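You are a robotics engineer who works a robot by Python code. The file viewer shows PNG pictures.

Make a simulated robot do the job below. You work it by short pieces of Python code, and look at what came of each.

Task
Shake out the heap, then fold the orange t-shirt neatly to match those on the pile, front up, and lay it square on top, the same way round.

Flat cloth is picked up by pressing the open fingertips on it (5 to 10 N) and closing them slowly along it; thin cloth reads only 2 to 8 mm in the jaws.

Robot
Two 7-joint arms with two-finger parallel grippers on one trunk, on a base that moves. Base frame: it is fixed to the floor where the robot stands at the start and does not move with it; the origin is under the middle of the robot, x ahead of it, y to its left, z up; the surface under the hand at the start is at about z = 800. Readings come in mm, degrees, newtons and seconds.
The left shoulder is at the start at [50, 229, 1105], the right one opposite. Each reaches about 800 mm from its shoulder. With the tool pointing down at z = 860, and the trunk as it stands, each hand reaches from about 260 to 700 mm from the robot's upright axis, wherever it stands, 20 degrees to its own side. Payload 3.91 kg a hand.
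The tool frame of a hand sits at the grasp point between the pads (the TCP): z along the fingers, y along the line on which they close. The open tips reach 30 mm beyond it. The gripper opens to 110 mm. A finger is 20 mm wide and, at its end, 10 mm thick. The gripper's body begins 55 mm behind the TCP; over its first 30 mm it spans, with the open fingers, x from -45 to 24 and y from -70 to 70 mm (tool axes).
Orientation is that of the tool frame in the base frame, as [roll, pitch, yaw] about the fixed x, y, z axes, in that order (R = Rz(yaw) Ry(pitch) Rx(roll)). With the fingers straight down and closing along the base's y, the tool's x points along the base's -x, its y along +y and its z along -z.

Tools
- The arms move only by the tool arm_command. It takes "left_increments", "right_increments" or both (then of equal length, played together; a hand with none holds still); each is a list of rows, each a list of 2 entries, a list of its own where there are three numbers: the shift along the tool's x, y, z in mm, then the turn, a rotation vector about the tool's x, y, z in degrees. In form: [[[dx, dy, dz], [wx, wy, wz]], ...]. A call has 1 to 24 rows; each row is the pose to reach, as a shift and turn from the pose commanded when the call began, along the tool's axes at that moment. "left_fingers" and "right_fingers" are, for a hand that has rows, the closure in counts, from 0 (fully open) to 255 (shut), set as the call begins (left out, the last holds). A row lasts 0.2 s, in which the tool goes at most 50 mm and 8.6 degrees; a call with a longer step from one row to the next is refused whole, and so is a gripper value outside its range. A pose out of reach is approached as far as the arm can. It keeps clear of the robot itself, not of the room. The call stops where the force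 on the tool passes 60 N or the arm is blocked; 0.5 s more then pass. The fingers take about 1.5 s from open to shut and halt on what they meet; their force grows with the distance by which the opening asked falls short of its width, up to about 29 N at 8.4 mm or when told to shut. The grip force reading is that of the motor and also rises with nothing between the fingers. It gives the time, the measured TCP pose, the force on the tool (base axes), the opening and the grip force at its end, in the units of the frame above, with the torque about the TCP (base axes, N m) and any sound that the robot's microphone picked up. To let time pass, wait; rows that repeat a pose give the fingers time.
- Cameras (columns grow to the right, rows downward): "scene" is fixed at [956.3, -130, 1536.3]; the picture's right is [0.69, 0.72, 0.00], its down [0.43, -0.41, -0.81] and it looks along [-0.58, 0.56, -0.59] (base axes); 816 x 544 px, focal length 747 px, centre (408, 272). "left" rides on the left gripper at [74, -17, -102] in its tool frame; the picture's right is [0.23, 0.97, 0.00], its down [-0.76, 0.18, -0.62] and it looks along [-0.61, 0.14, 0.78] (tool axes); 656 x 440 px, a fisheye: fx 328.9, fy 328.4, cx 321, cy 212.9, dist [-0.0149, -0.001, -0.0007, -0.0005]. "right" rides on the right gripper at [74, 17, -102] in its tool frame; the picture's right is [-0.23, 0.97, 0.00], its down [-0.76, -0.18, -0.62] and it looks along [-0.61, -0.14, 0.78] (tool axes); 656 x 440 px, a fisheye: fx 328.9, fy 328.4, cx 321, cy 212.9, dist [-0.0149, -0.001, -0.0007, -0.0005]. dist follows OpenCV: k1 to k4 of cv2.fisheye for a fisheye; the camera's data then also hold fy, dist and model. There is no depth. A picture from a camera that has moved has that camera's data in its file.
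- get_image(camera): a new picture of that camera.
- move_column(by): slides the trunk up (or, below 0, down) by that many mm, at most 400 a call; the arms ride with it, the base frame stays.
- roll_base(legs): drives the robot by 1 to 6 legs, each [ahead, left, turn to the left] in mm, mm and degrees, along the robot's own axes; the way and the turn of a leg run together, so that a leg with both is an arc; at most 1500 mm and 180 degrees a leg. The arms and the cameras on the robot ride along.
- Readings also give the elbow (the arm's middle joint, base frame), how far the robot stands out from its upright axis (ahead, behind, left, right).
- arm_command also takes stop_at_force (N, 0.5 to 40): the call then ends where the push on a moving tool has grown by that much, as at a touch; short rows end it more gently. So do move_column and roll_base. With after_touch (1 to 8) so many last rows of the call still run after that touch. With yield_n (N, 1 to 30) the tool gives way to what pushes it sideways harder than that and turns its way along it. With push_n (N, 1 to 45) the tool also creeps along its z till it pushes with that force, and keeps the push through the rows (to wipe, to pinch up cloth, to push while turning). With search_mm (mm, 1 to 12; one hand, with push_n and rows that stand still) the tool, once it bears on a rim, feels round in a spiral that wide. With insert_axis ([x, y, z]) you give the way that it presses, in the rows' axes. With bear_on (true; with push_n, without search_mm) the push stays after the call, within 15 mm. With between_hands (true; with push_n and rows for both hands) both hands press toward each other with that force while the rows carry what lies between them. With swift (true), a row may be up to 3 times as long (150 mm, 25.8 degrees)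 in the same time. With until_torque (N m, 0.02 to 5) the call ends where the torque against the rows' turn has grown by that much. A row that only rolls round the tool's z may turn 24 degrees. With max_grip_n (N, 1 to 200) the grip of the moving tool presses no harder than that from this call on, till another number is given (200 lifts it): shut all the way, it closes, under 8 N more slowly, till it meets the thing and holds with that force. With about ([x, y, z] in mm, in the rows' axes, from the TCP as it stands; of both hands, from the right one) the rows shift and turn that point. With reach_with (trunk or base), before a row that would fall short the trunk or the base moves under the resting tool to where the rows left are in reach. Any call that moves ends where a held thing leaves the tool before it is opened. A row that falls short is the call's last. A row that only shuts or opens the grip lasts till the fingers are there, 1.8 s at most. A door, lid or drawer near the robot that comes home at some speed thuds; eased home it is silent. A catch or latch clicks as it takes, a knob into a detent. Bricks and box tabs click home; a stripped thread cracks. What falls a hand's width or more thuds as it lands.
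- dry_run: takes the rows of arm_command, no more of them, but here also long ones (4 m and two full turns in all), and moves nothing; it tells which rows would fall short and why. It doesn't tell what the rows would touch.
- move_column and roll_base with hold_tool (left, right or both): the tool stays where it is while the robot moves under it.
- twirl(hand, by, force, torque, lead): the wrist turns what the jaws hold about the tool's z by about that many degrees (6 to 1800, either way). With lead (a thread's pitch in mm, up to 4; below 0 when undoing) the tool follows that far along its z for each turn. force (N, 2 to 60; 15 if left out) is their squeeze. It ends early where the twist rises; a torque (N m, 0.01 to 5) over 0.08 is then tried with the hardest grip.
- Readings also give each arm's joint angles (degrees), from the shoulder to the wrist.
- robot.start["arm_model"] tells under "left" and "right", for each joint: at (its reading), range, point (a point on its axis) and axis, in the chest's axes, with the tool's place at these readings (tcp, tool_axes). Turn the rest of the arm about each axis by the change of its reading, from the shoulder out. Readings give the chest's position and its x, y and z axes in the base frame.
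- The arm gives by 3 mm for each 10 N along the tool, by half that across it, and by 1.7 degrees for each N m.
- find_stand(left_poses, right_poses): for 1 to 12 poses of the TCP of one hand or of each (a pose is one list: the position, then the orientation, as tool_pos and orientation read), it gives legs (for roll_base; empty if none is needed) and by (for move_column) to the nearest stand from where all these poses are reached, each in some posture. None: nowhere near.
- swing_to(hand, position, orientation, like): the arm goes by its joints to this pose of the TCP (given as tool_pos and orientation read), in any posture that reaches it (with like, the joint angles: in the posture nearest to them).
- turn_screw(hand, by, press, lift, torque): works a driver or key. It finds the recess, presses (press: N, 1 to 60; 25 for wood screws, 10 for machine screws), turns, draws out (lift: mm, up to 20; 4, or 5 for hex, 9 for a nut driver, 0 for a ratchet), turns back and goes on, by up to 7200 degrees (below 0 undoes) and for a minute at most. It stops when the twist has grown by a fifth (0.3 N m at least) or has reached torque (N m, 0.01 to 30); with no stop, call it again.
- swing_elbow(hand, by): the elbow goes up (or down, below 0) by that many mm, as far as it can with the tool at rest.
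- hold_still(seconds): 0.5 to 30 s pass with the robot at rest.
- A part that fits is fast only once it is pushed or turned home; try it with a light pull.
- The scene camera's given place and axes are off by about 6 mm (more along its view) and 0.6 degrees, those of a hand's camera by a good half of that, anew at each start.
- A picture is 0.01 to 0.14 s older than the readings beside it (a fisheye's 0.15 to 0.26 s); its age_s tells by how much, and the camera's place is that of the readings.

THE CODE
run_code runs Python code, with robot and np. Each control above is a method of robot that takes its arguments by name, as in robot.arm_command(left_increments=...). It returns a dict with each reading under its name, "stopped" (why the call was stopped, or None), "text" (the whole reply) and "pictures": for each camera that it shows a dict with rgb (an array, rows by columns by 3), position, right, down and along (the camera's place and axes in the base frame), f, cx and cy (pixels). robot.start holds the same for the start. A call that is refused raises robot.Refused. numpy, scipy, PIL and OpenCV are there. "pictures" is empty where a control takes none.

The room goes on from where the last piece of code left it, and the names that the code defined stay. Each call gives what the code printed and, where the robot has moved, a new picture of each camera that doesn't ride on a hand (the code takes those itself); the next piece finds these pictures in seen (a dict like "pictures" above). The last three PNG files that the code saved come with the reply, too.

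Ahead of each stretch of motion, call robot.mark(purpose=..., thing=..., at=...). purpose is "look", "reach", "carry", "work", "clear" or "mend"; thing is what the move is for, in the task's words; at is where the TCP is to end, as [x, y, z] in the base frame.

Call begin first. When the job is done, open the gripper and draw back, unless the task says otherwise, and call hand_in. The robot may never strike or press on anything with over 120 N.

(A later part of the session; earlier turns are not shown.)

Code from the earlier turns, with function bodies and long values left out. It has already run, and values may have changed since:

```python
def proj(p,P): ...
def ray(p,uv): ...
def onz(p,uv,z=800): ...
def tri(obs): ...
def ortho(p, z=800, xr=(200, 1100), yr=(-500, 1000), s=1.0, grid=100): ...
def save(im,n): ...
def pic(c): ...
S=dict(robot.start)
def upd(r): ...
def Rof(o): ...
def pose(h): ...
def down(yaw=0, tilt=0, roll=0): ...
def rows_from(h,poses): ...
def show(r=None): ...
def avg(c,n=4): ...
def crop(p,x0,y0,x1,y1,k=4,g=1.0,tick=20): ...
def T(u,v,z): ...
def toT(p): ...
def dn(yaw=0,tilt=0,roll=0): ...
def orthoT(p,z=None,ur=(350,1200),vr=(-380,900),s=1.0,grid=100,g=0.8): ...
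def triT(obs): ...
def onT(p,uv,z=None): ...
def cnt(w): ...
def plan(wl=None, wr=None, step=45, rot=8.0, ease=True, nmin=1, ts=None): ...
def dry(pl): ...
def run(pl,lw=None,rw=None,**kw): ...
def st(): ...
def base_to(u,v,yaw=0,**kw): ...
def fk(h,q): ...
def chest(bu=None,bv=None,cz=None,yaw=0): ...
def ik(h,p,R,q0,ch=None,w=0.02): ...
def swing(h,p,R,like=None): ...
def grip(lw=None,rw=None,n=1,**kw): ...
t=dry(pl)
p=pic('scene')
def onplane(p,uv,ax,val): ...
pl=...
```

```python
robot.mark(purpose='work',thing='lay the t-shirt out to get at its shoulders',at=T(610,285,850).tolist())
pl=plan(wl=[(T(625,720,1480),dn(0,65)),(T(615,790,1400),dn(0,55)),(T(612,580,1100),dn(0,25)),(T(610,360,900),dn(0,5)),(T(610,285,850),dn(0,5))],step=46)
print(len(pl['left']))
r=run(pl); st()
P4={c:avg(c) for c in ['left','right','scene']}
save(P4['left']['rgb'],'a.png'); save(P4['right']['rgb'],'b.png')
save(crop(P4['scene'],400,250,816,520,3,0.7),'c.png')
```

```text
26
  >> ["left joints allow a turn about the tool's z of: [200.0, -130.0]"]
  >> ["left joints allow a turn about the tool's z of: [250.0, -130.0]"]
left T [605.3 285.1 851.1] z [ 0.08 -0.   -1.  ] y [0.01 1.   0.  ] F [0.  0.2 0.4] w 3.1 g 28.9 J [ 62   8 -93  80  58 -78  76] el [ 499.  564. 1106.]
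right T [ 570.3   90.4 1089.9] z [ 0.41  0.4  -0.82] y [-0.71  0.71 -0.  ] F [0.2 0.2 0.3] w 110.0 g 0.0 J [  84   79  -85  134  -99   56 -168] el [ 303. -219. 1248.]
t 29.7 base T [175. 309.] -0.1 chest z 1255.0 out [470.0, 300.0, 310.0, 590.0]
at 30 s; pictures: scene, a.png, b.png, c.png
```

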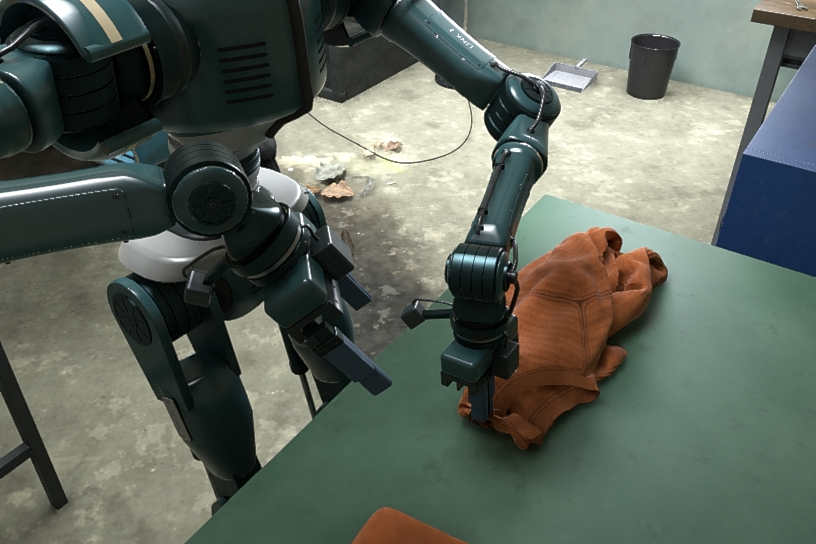

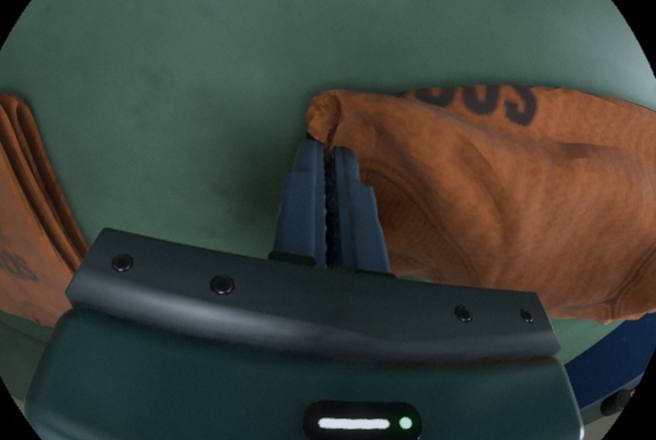

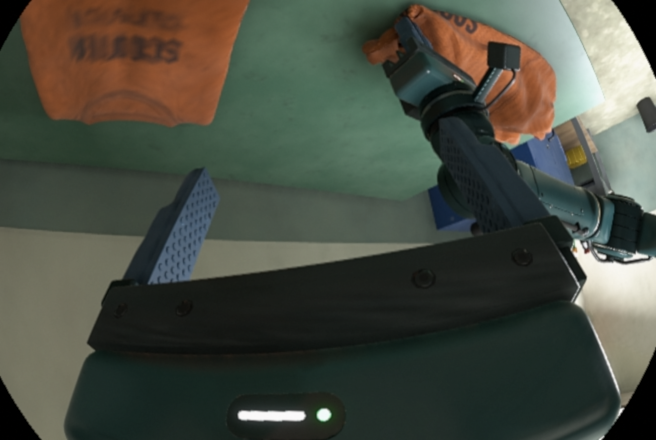

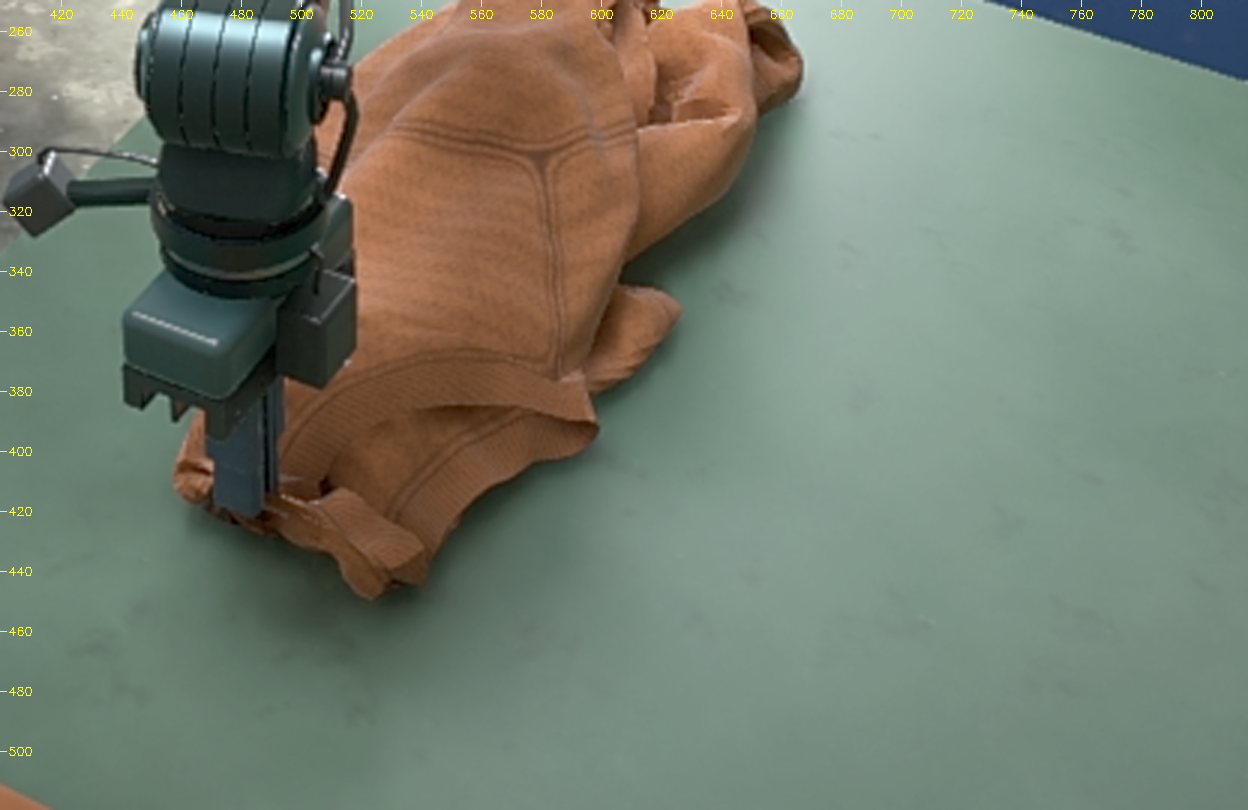

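```python
ZT=790
for uv in [(580,301),(585,375),(530,440),(620,355)]:
    print(uv,[onT(P4['scene'],uv,z) for z in (810,840,870)])
robot.mark(purpose='reach',thing='the t-shirt shoulder',at=T(650,500,860).tolist())
r=grip(lw=40)
pl=plan(wl=[(T(605,292,930),dn(0,5)),(T(625,400,1020),dn(-35,5)),(T(645,505,1020),dn(-70,0))])
print(dry(pl))
r=run(pl,lw=60); st()
P5={c:avg(c) for c in ['left','right','scene']}
save(P5['left']['rgb'],'a.png'); save(P5['right']['rgb'],'b.png')
save(crop(P5['scene'],400,200,716,480,3.5,0.7),'c.png')
```

```text
(580, 301) [array([619.2, 582.7, 810. ]), array([631.2, 545.2, 840. ]), array([643.1, 507.7, 870. ])]
(585, 375) [array([691.7, 433. , 810. ]), array([700.7, 401.7, 840. ]), array([709.6, 370.3, 870. ])]
(530, 440) [array([681.1, 285.3, 810. ]), array([690.5, 260. , 840. ]), array([699.9, 234.8, 870. ])]
(620, 355) [array([716.8, 499.1, 810. ]), array([724.8, 465. , 840. ]), array([732.7, 430.9, 870. ])]
every row is in reach
  >> ["left joints allow a turn about the tool's z of: [150.0, -190.0]"]
left T [ 645.8  505.3 1020.1] z [-0.  0. -1.] y [ 0.94  0.34 -0.  ] F [-0.1 -0.1 -0.6] w 60.1 g 0.1 J [ 79  44 -83 100  82 -90 -14] el [ 460.  741. 1211.]
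right T [ 570.3   90.2 1089.8] z [ 0.41  0.4  -0.82] y [-0.71  0.71 -0.  ] F [ 0.3  0.  -0.2] w 110.0 g 0.1 J [  84   79  -85  134  -99   56 -168] el [ 303. -219. 1248.]
t 34.2 base T [175. 309.] -0.1 chest z 1255.3 out [530.0, 300.0, 500.0, 590.0]
at 34 s; pictures: scene, a.png, b.png, c.png
```

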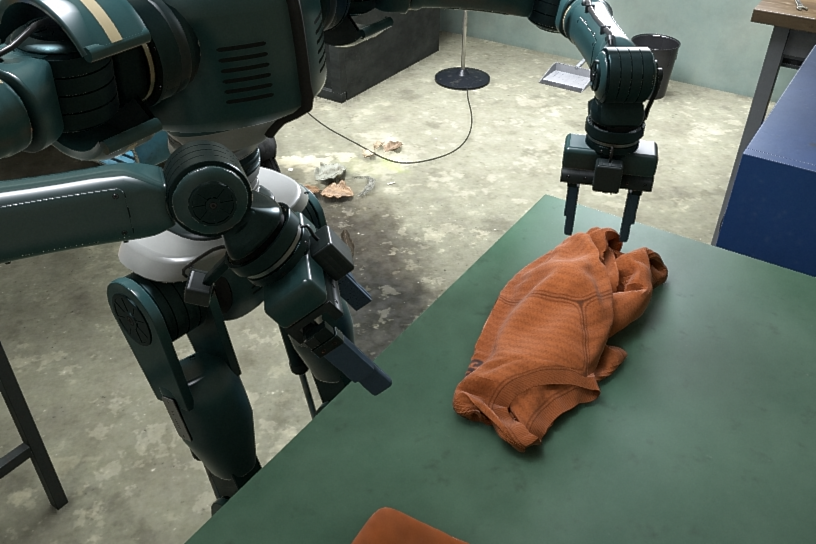

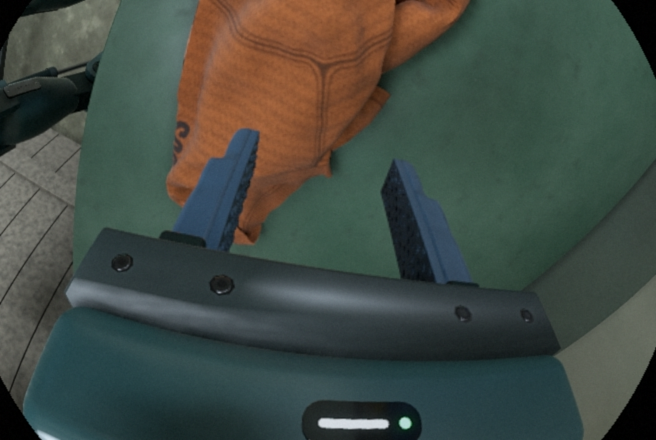

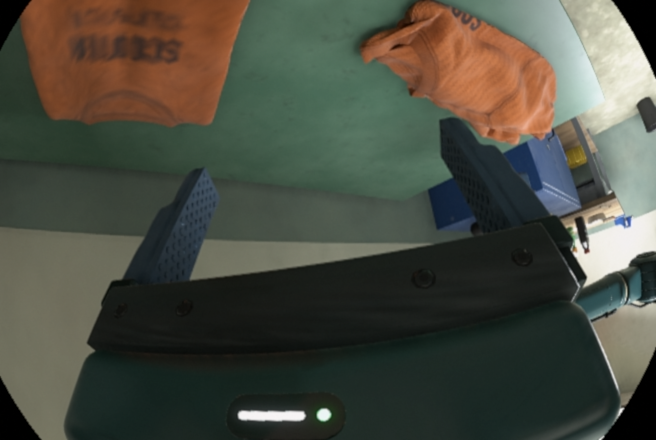

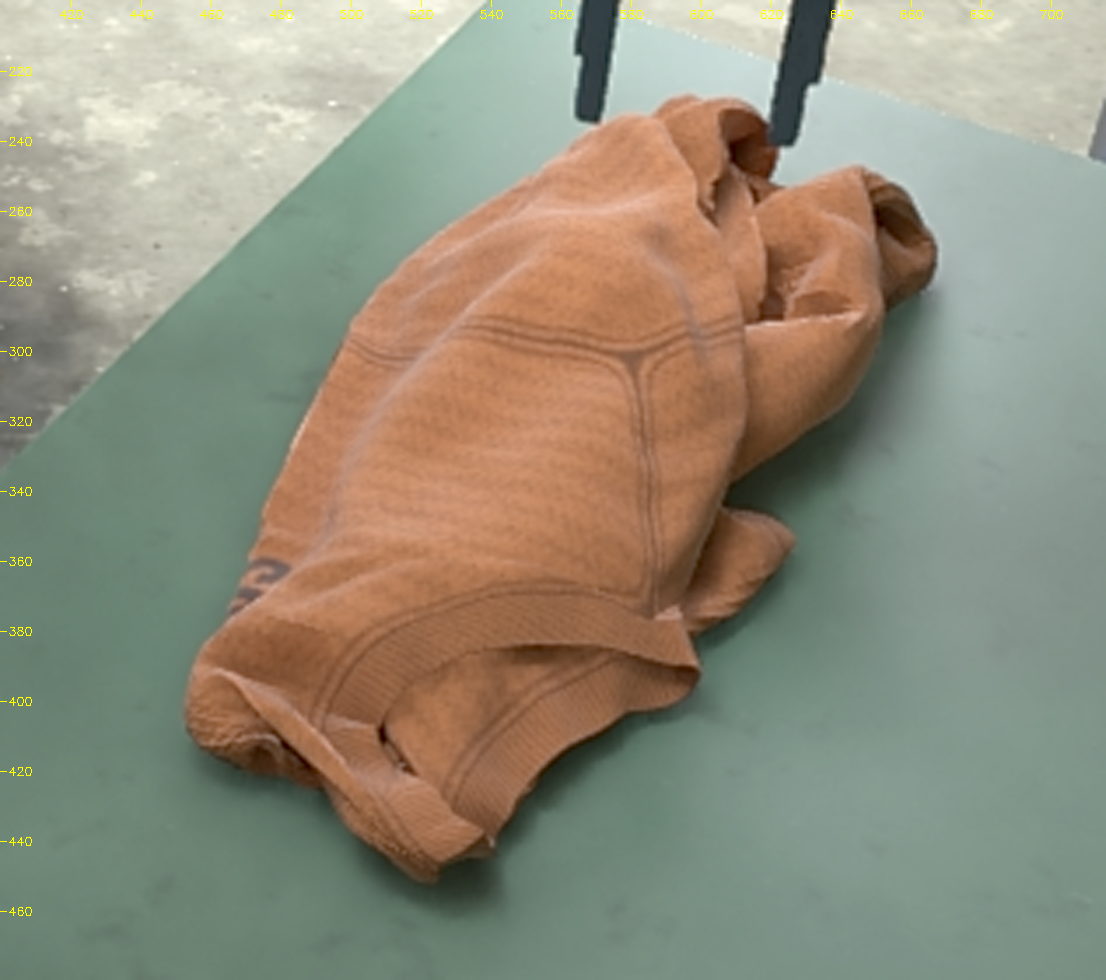

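```python
def tips(h,Sx=None):
    Sx=Sx or S
    p=np.array(Sx[h+'_tool_pos']);R=Rof(Sx[h+'_orientation']);w=Sx[h+'_width']
    return [p+R.apply([0,s*(w/2+5),30]) for s in(-1,1)]
for h in('left','right'): print(h,[proj(P5['scene'],t).round(1) for t in tips(h)])
print('in left cam',[proj(P5['left'],t).round(1) for t in tips('left')])
print('T',triT([(P5['scene'],(579.5,301.5)),(P5['left'],(324,66))]))
print('neck',triT([(P5['scene'],(585,374)),(P5['left'],(321,157))]))
print('flap',triT([(P5['scene'],(626,354)),(P5['left'],(388,96))]))
print('lneck',triT([(P5['scene'],(540,442)),(P5['left'],(253,243)),(P5['right'],(362,48))]))
save(crop(P5['left'],150,0,450,260,3.5,0.7),'a.png')
save(crop(P5['right'],350,0,570,150,5,0.7),'b.png')
```

```text
left [array([566.7, 228.5]), array([620.2, 235.5])]
right [array([386.4, 381.4]), array([366.7, 299.6])]
in left cam [array([244.8, 149.7]), array([391.5, 179. ])]
T (array([638.8, 520.1, 859. ]), array([0.1, 0.3]))
neck (array([694.2, 428.6, 816.7]), array([1.1, 1.4]))
flap (array([719.4, 519.8, 797.4]), array([0.6, 0.7]))
lneck (array([688.8, 279.4, 813.2]), array([6.6, 3.9, 6.8]))
at 34 s; pictures: a.png, b.png
```

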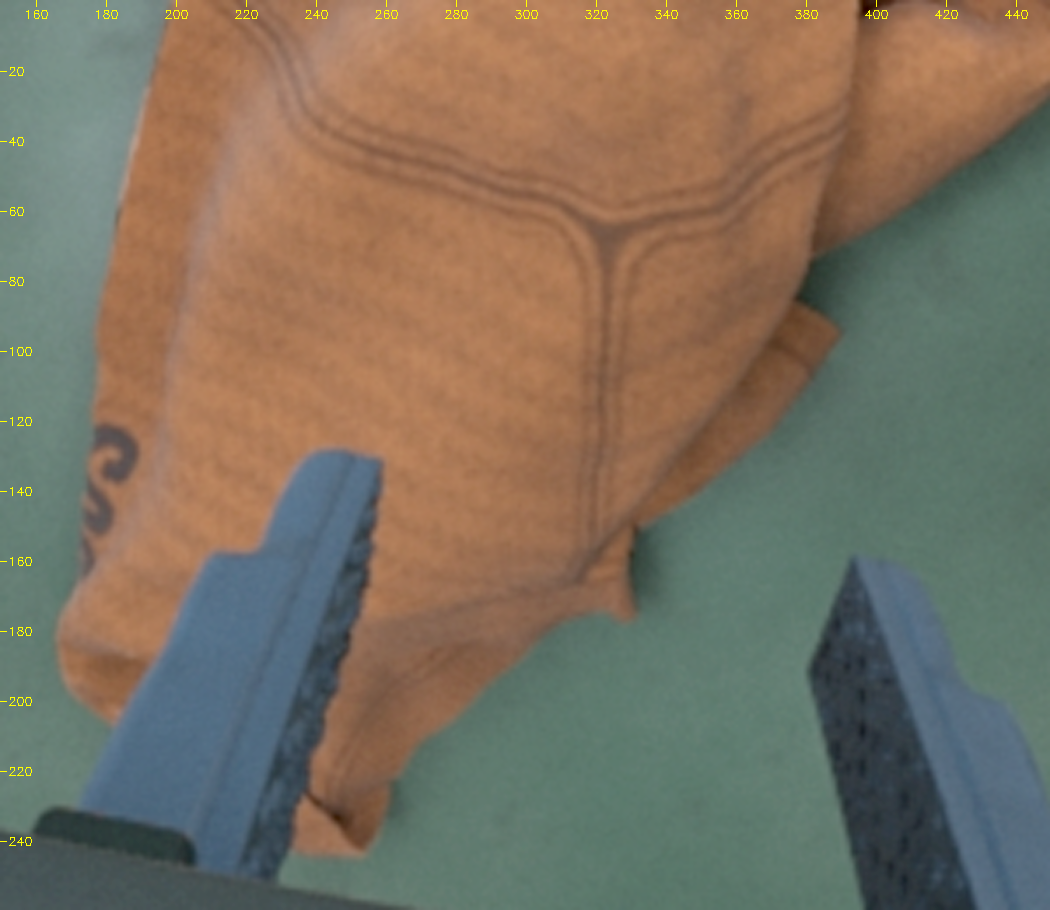

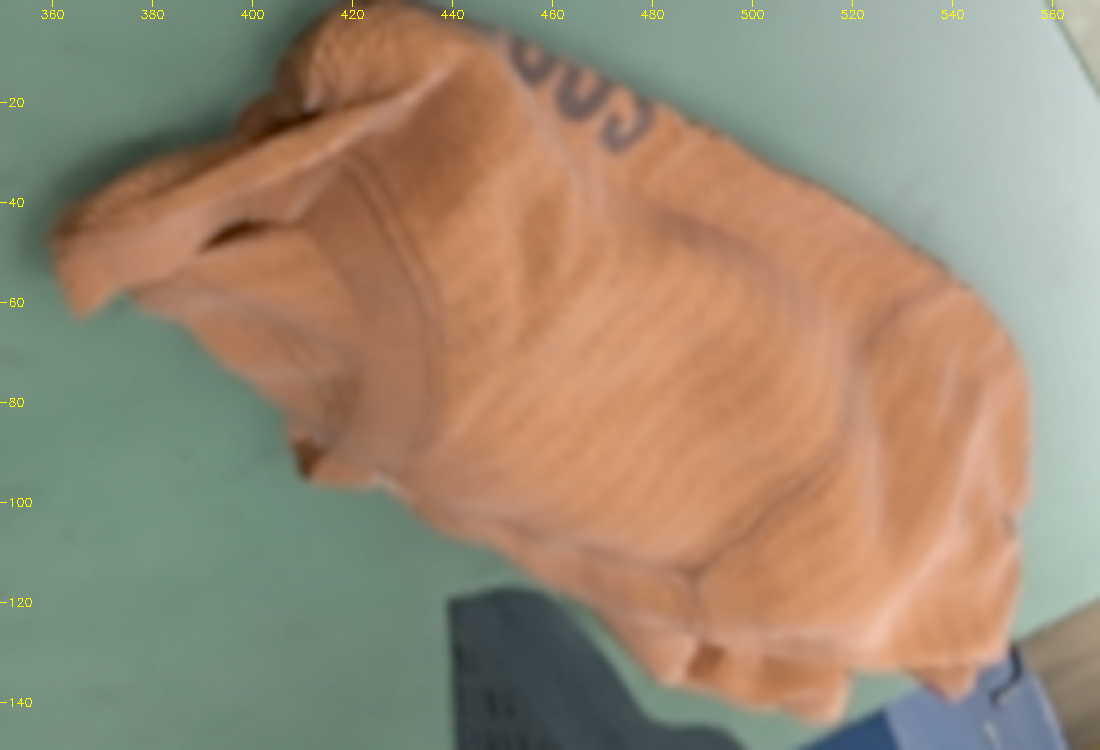

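```python
_pic=pic
def pic(c):
    p=dict(robot.get_image(camera=c)['pictures'][c])
    if c=='scene': p['cx']+=1.5; p['cy']+=5.3
    return p
P5['scene']['cx']+=1.5; P5['scene']['cy']+=5.3
A=triT([(P5['scene'],(579.5,301.5)),(P5['left'],(324,66)),(P5['right'],(488,114))]); print(A)
B=triT([(P5['scene'],(585,374)),(P5['left'],(316,163)),(P5['right'],(432,94))]); print(B)
g=A[0]+0.12*(B[0]-A[0]); print(g)
yaw=np.degrees(np.arctan2(*(B[0]-A[0])[1::-1])); print(yaw)
robot.mark(purpose='reach',thing='the t-shirt shoulder',at=T(g[0],g[1],g[2]+5).tolist())
pl=plan(wl=[(T(g[0],g[1],g[2]+60),dn(yaw,0)),(T(g[0],g[1],g[2]+8),dn(yaw,0))],step=30)
r=run(pl,lw=46); st()
save(pic('left')['rgb'],'a.png')
```

```text
(array([637.3, 520.3, 864.2]), array([2.4, 1.8, 1.8]))
(array([689.3, 426.8, 827.6]), array([1.2, 2.7, 2.1]))
[643.54  509.08  859.808]
-60.91938783211765
  >> ["left joints allow a turn about the tool's z of: [160.0, -230.0]"]
left T [643.5 509.2 867.2] z [ 0. -0. -1.] y [0.88 0.48 0.  ] F [0.  0.  0.1] w 46.1 g 0.1 J [ 65  40 -90  89  71 -73  -9] el [ 453.  724. 1148.]
right T [ 570.3   90.3 1089.9] z [ 0.41  0.4  -0.82] y [-0.71  0.71 -0.  ] F [ 0.3 -0.2 -0.1] w 110.0 g 0.0 J [  84   79  -85  134  -99   56 -168] el [ 303. -219. 1247.]
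t 35.9 base T [175. 309.] -0.1 chest z 1254.1 out [530.0, 300.0, 480.0, 590.0]
at 37 s; pictures: scene, a.png
```

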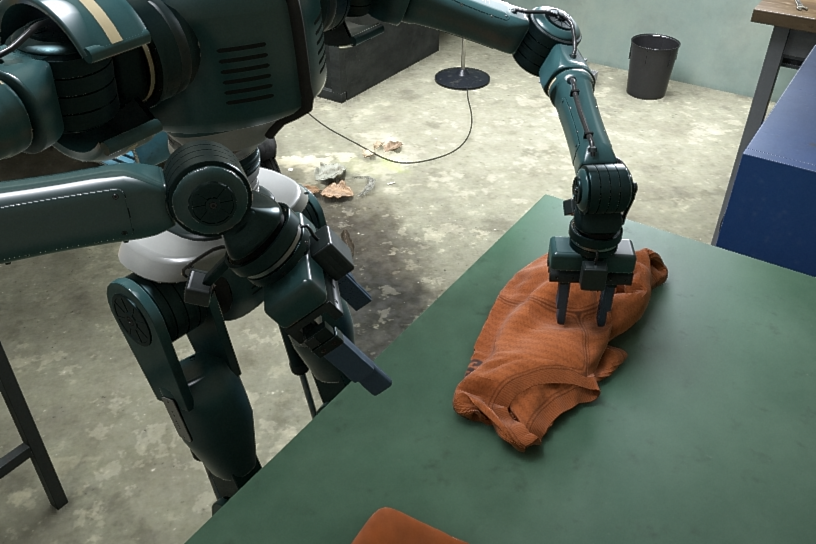

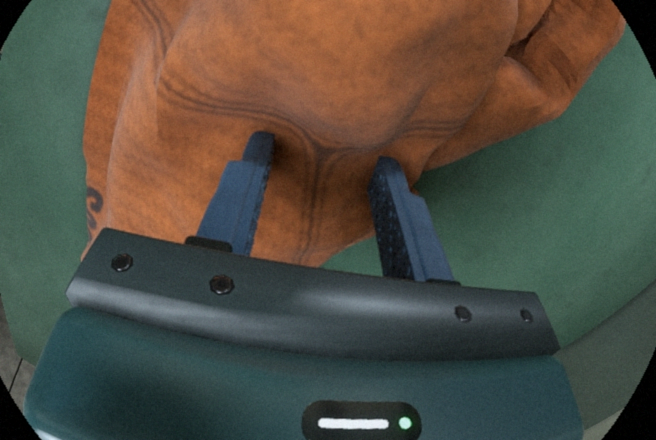

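```python
pl=plan(wl=[(T(g[0],g[1],826),dn(yaw,0))],step=5,ease=False)
r=run(pl,stop_at_force=2.0); st()
save(pic('left')['rgb'],'a.png')
```

```text
>> ["left joints allow a turn about the tool's z of: [160.0, -190.0]", "stopped in row 7 (left hand): the force on the tool changed by as much as was asked; the commanded pose now lies on the row's line, as far along as the tool got"]
STOPPED stopped in row 7 (left hand): the force on the tool changed by as much as was asked; the commanded pose now lies on the row's line, as far along as the tool got
left T [643.7 508.  845.9] z [-0.  0. -1.] y [ 0.88  0.48 -0.  ] F [-0.1  0.   1.4] w 46.1 g 0.1 J [ 63  38 -91  86  69 -72 -10] el [ 454.  717. 1138.]
right T [ 570.1   90.2 1089.8] z [ 0.41  0.4  -0.82] y [-0.71  0.71 -0.  ] F [-0.  -0.2 -0.2] w 110.0 g 0.1 J [  84   79  -85  134  -99   56 -168] el [ 303. -219. 1247.]
t 38.4 base T [175. 309.] -0.1 chest z 1254.0 out [530.0, 300.0, 470.0, 590.0]
at 39 s; pictures: scene, a.png
```

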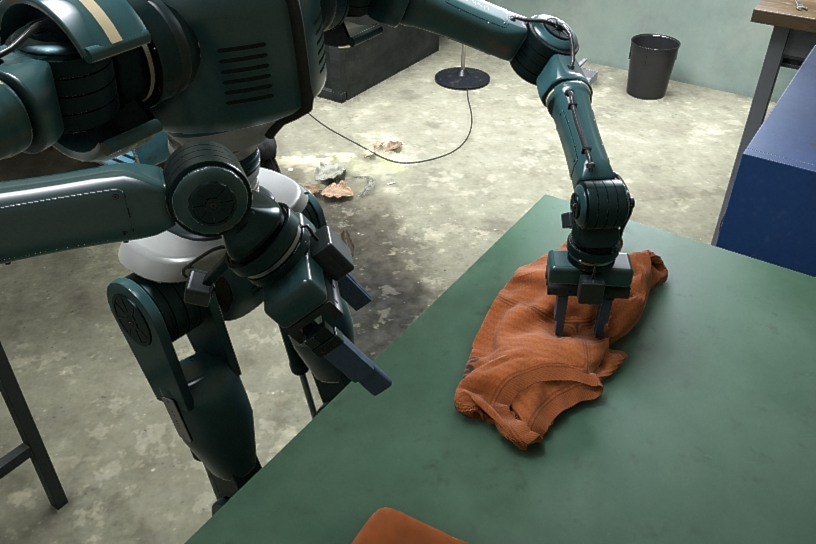

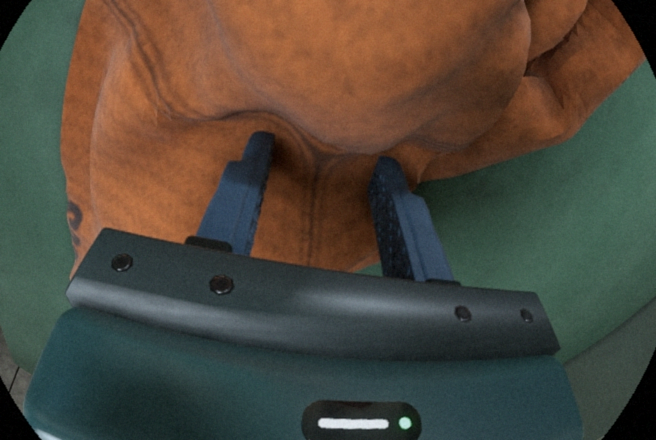

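```python
r=grip(lw=0); st()
save(pic('left')['rgb'],'a.png')
save(crop(pic('scene'),400,200,716,480,3,0.7),'c.png')
```

```text
left T [643.6 507.9 845.9] z [ 0.  0. -1.] y [0.88 0.48 0.  ] F [-0.6 -0.3  1.7] w 8.5 g 7.8 J [ 63  38 -91  86  69 -72  -9] el [ 454.  717. 1138.]
right T [ 570.2   90.1 1089.9] z [ 0.41  0.4  -0.82] y [-0.71  0.71 -0.  ] F [ 0.1 -0.   0. ] w 110.0 g 0.1 J [  84   79  -85  134  -99   56 -168] el [ 303. -219. 1247.]
t 43.7 base T [175. 309.] -0.1 chest z 1254.1 out [530.0, 300.0, 470.0, 590.0]
at 44 s; pictures: scene, a.png, c.png
```

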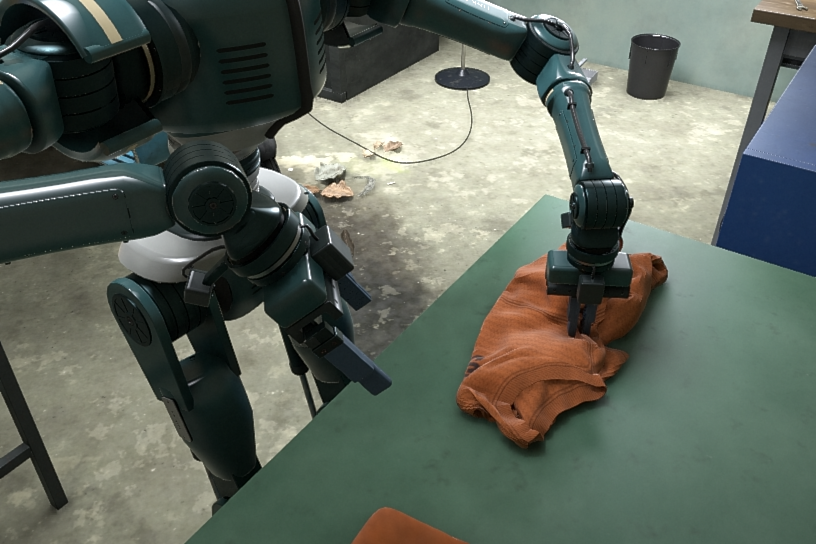

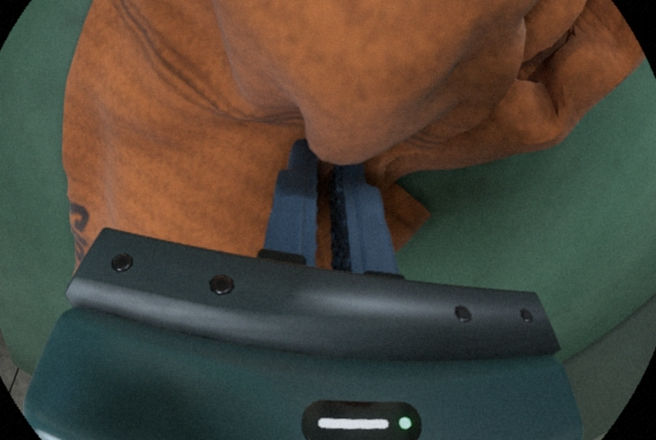

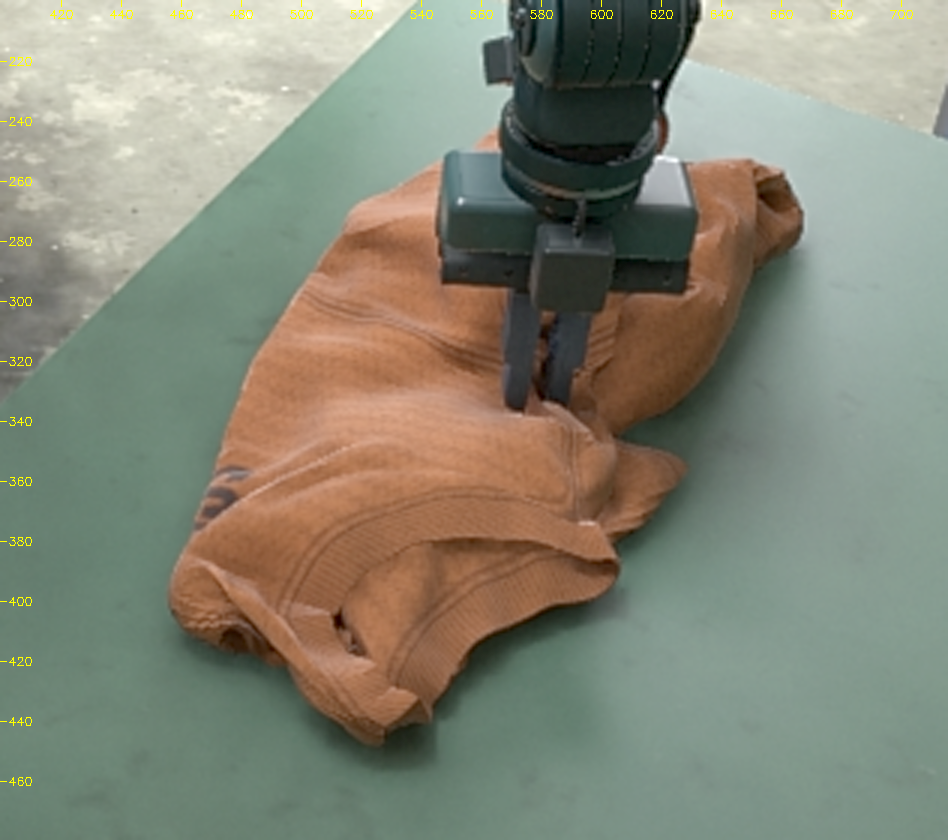

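```python
robot.mark(purpose='work',thing='open the t-shirt by its shoulder',at=T(560,470,960).tolist())
pl=plan(wl=[(T(640,505,890),dn(yaw,0)),(T(560,470,970),dn(-35,0))],step=30)
r=run(pl); st()
save(pic('left')['rgb'],'a.png')
save(crop(pic('scene'),400,200,716,480,3,0.7),'c.png')
```

```text
>> ["left joints allow a turn about the tool's z of: [210.0, -140.0]"]
left T [560.  470.7 970.2] z [ 0. -0. -1.] y [ 0.57  0.82 -0.  ] F [-0.2 -0.2 -0.8] w 7.7 g 6.3 J [ 69  46 -84 117  73 -88  36] el [ 444.  748. 1175.]
right T [ 570.3   90.2 1089.8] z [ 0.41  0.4  -0.82] y [-0.71  0.71 -0.  ] F [ 0.1 -0.1 -0.2] w 110.0 g 0.1 J [  84   79  -85  134  -99   56 -168] el [ 303. -219. 1248.]
t 45.7 base T [175. 309.] -0.1 chest z 1255.1 out [460.0, 300.0, 500.0, 590.0]
at 46 s; pictures: scene, a.png, c.png
```

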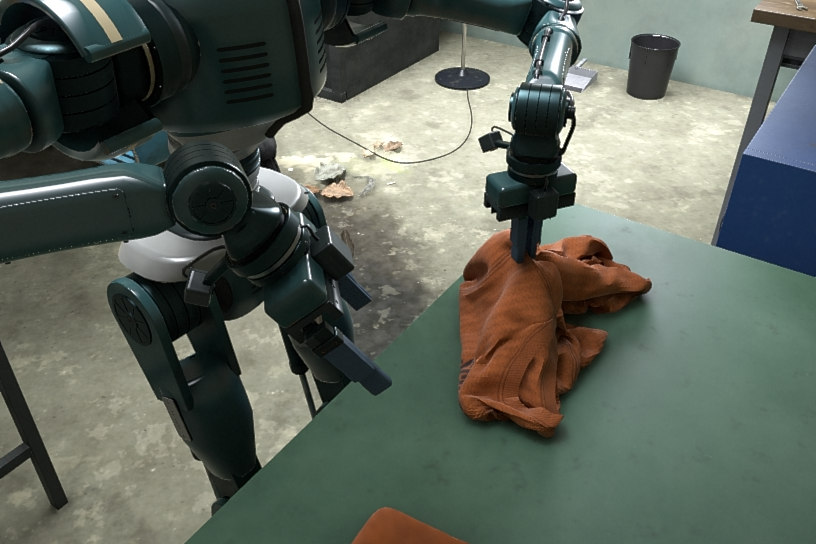

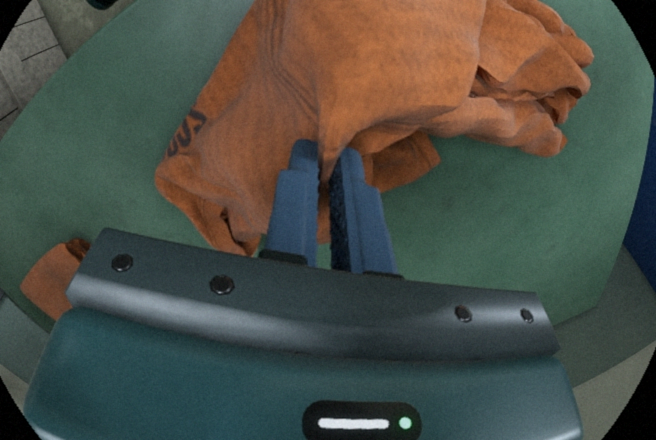

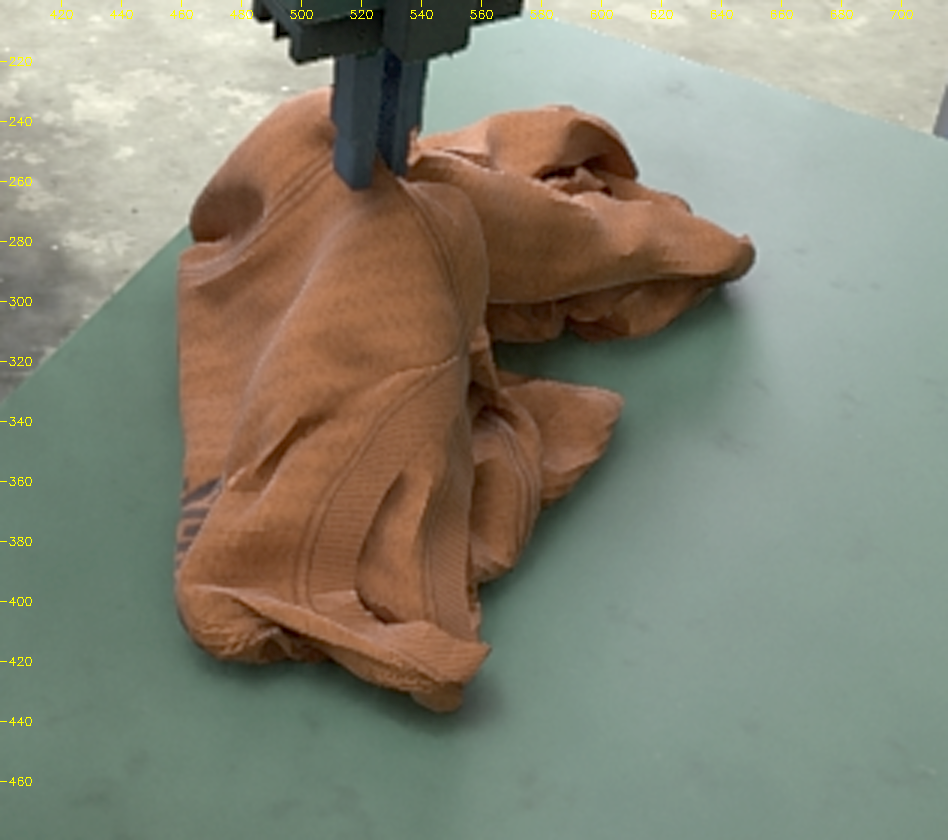

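```python
print(r['text'])
P6={c:avg(c) for c in ['left','right','scene']}
save(crop(P6['left'],200,0,620,280,2.6,0.7),'a.png')
save(crop(P6['right'],330,0,600,170,4,0.7),'b.png')
save(crop(P6['scene'],450,215,670,400,5,0.6),'c.png')
```

```text
time: 45.7
left_tool_pos: [449.9, 576.8, 970.2]
left_orientation: [-180.0, 0.1, 157.0]
left_force: [-0.2, -0.2, -0.8]
left_moment: [0.03, -0.05, -0.03]
left_width: 7.7
left_gripper_force: 6.3
left_joint angles: [69.3, 45.7, -84.4, 117.0, 72.9, -88.1, 35.9]
left_elbow: [279.1, 824.0, 1175.0]
right_tool_pos: [539.1, 206.8, 1089.8]
right_orientation: [-179.7, 34.8, -122.9]
right_force: [0.1, -0.1, -0.2]
right_moment: [0.06, 0.02, 0.02]
right_width: 110.0
right_gripper_force: 0.1
right_joint angles: [83.6, 79.2, -85.3, 133.9, -98.8, 55.5, -168.3]
right_elbow: [341.9, -150.9, 1248.0]
left joints allow a turn about the tool's z of: [210.0, -140.0]
trunk travel left (down, up): [-474.0, 29.0]
robot x, y, heading: [107.2, 338.6, 11.9]
stands out: [460.0, 300.0, 500.0, 590.0]
chest position: [107.8, 341.2, 1255.1]
chest axes: [[0.9785, 0.2064, 0.0], [-0.2064, 0.9785, 0.0], [0.0, 0.0, 1.0]]
at 46 s; pictures: a.png, b.png, c.png
```

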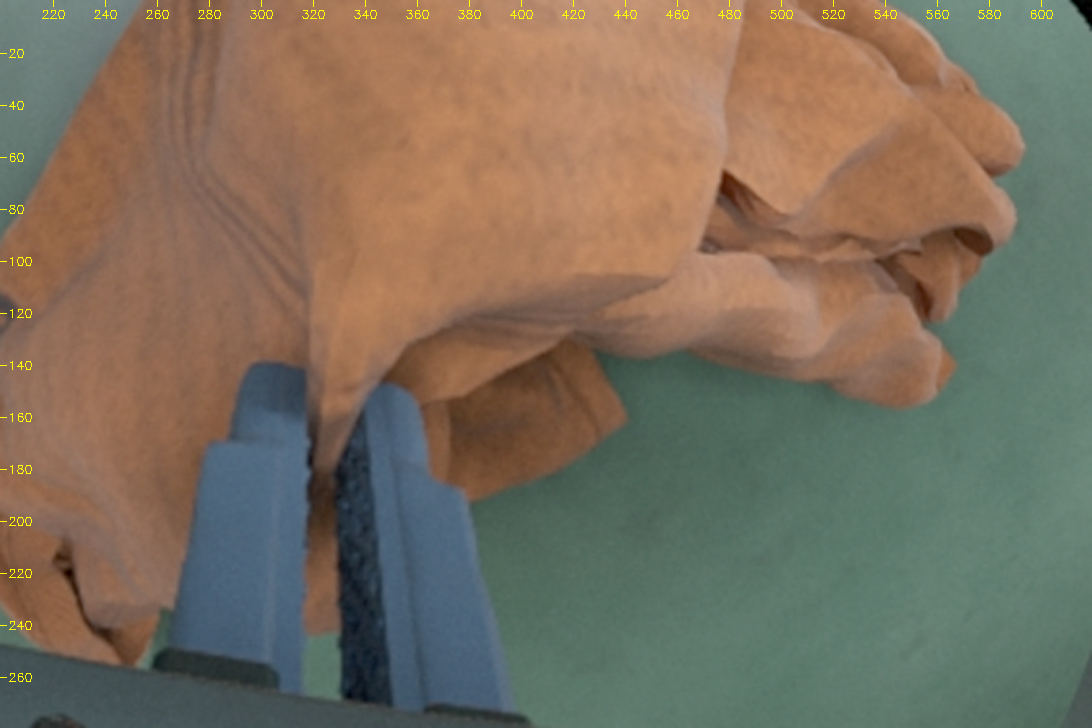

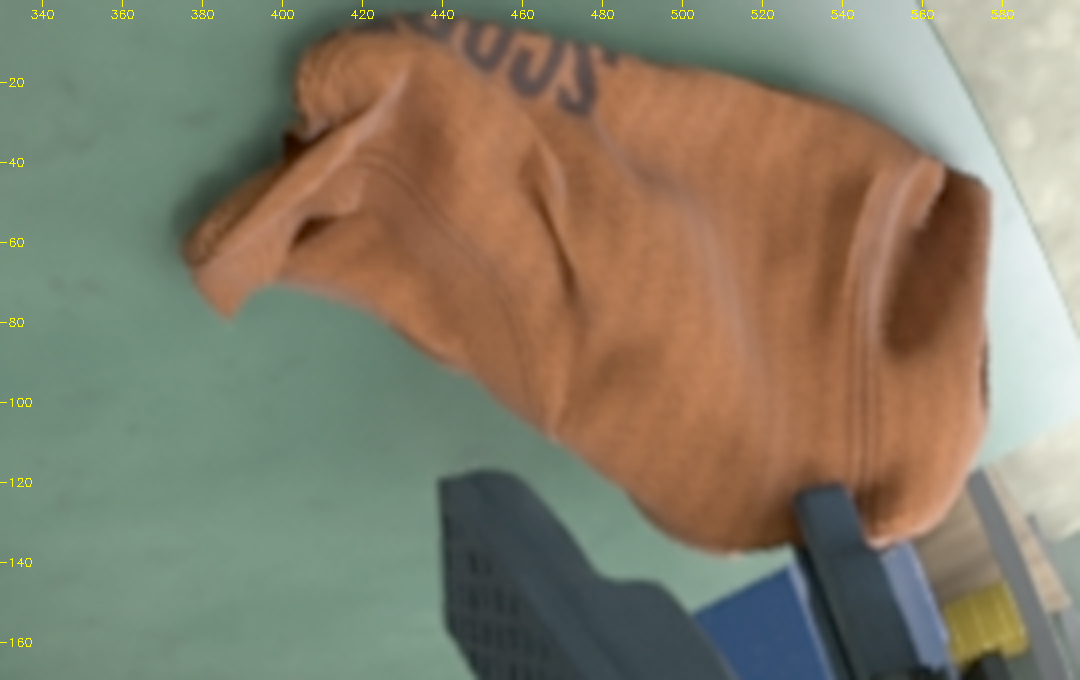

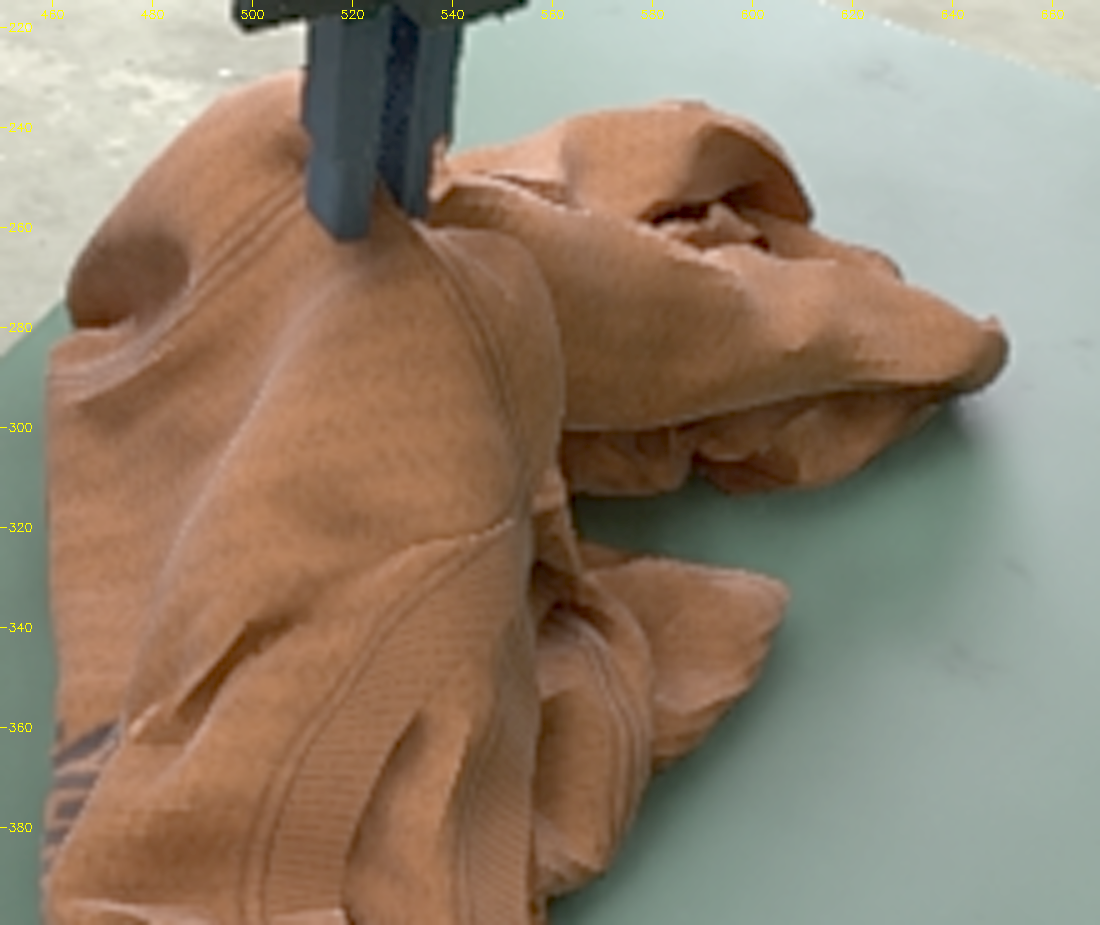

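```python
robot.mark(purpose='work',thing='open the t-shirt by its shoulder',at=T(470,400,930).tolist())
pl=plan(wl=[(T(470,400,935),dn(-15,-8))],step=30)
t=dry(pl); print(t)
if 'every' in t:
    r=run(pl,lw=0); st()
    P7={c:avg(c) for c in ['left','right','scene']}
    save(P7['left']['rgb'],'a.png')
    save(crop(P7['right'],280,0,600,170,3.5,0.7),'b.png')
    save(crop(P7['scene'],400,215,670,470,4,0.6),'c.png')
```

```text
every row is in reach
  >> ["left joints allow a turn about the tool's z of: [250.0, -110.0]"]
left T [470.9 399.6 934.9] z [-0.14  0.03 -0.99] y [ 0.25  0.97 -0.  ] F [-0.2  0.2 -0.6] w 7.7 g 5.8 J [ 62  33 -88 121  71 -93  73] el [ 466.  692. 1129.]
right T [ 570.4   90.4 1089.9] z [ 0.41  0.4  -0.82] y [-0.71  0.71 -0.  ] F [0.  0.  0.1] w 110.0 g 0.1 J [  84   79  -85  134  -99   56 -168] el [ 303. -219. 1248.]
t 47.9 base T [175. 309.] -0.1 chest z 1254.4 out [460.0, 300.0, 440.0, 590.0]
at 49 s; pictures: scene, a.png, b.png, c.png
```

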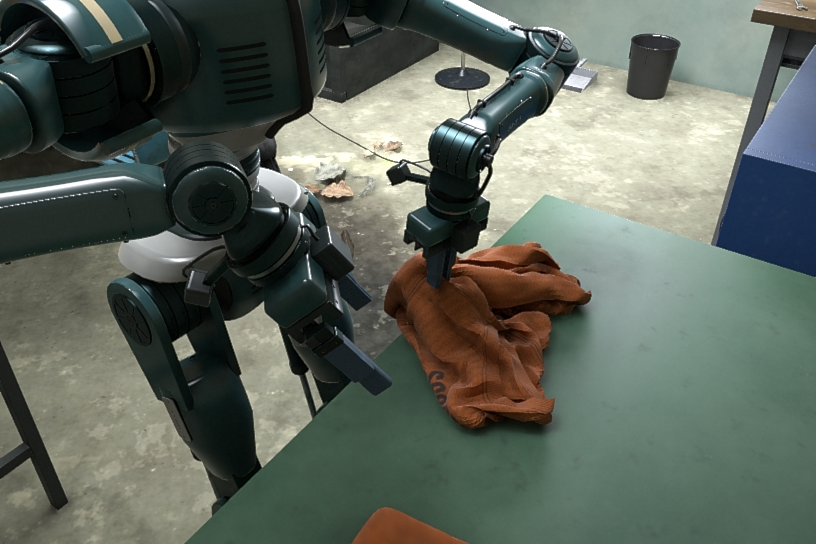

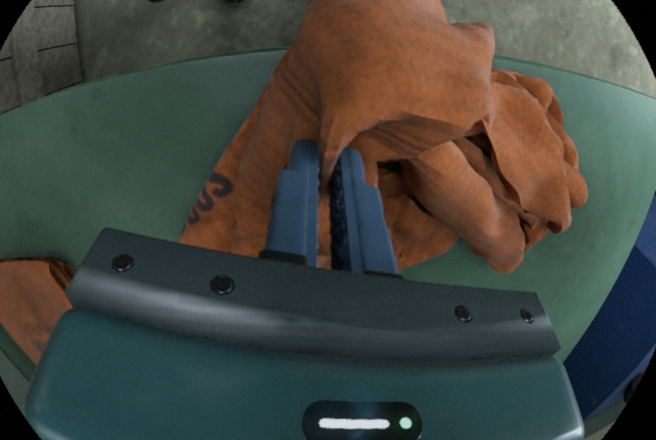

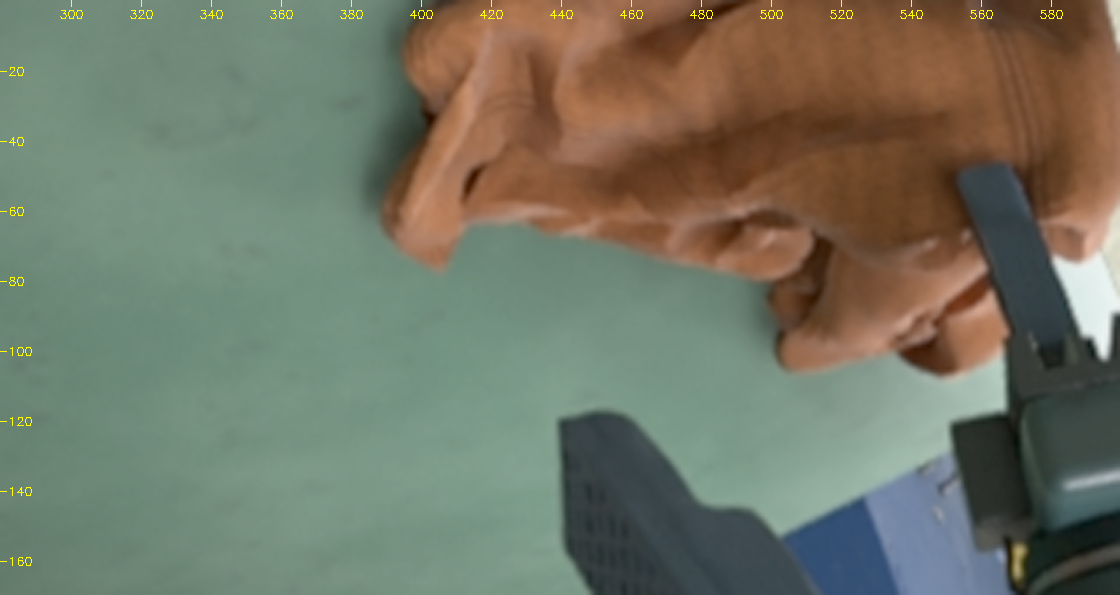

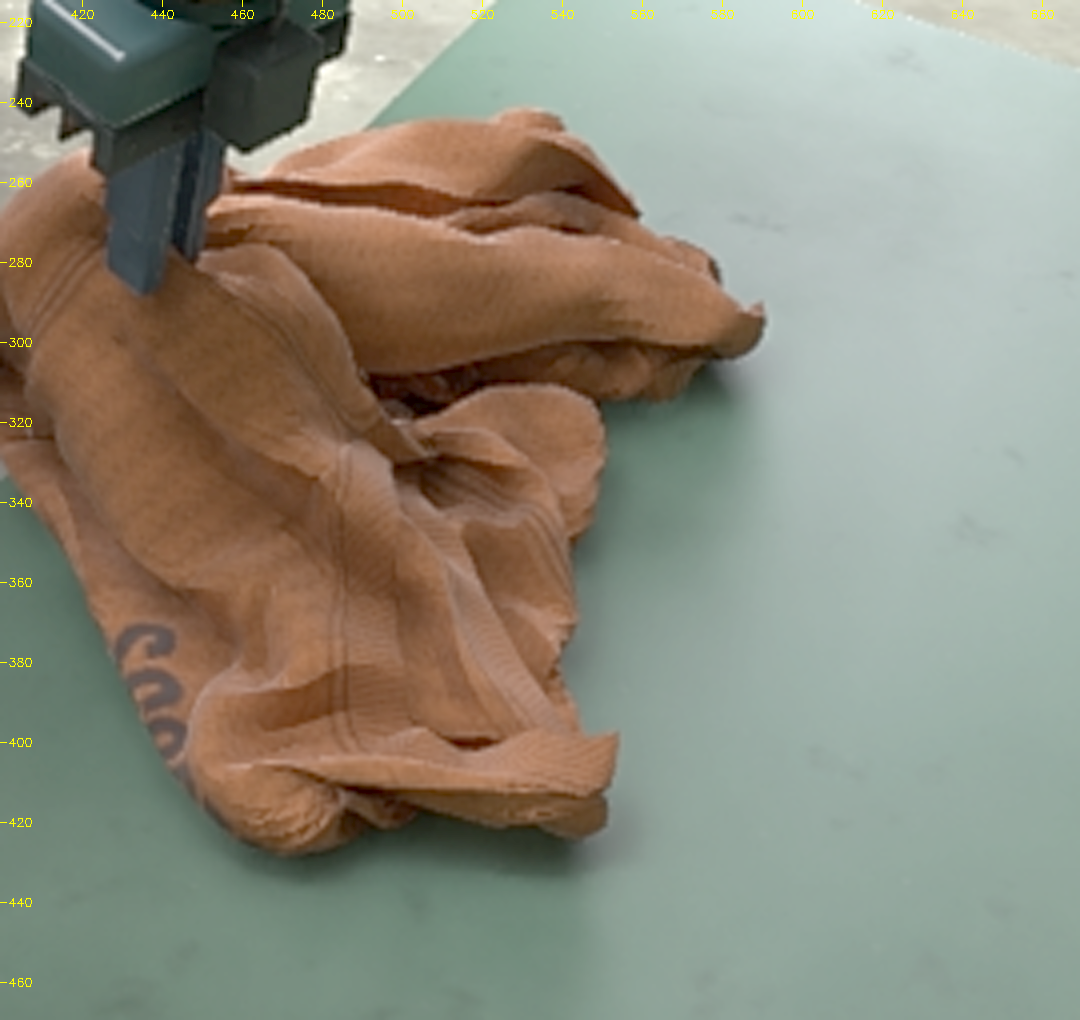

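```python
robot.mark(purpose='work',thing='lift the t-shirt by one shoulder',at=T(600,500,1420).tolist())
for roll in (35,50,65):
    pl=plan(wl=[(T(520,440,1100),dn(-40,0,8)),(T(600,500,1420),dn(-80,0,roll))],step=40)
    t=dry(pl); print(roll,t)
    if 'every' in t: break
if 'every' in t:
    r=run(pl); st()
    P8={c:avg(c) for c in ['left','right','scene']}
    save(P8['left']['rgb'],'a.png')
    save(crop(P8['scene'],480,0,816,400,2.6,0.6),'c.png')
```

```text
35 every row is in reach
  >> ["left joints allow a turn about the tool's z of: [150.0, -200.0]"]
left T [ 599.2  498.3 1420.5] z [ 0.56  0.1  -0.82] y [0.81 0.14 0.57] F [-0.   0.4 -1.2] w 7.4 g 4.6 J [ 140   41  -90  100  101 -103  -22] el [ 385.  728. 1445.]
right T [ 570.5   90.2 1089.7] z [ 0.41  0.4  -0.82] y [-0.71  0.71 -0.  ] F [-0.2  0.   0.1] w 110.0 g 0.1 J [  83   79  -85  134  -99   56 -168] el [ 303. -219. 1247.]
t 51.5 base T [175. 309.] -0.1 chest z 1254.2 out [460.0, 300.0, 480.0, 590.0]
at 54 s; pictures: scene, a.png, c.png
```

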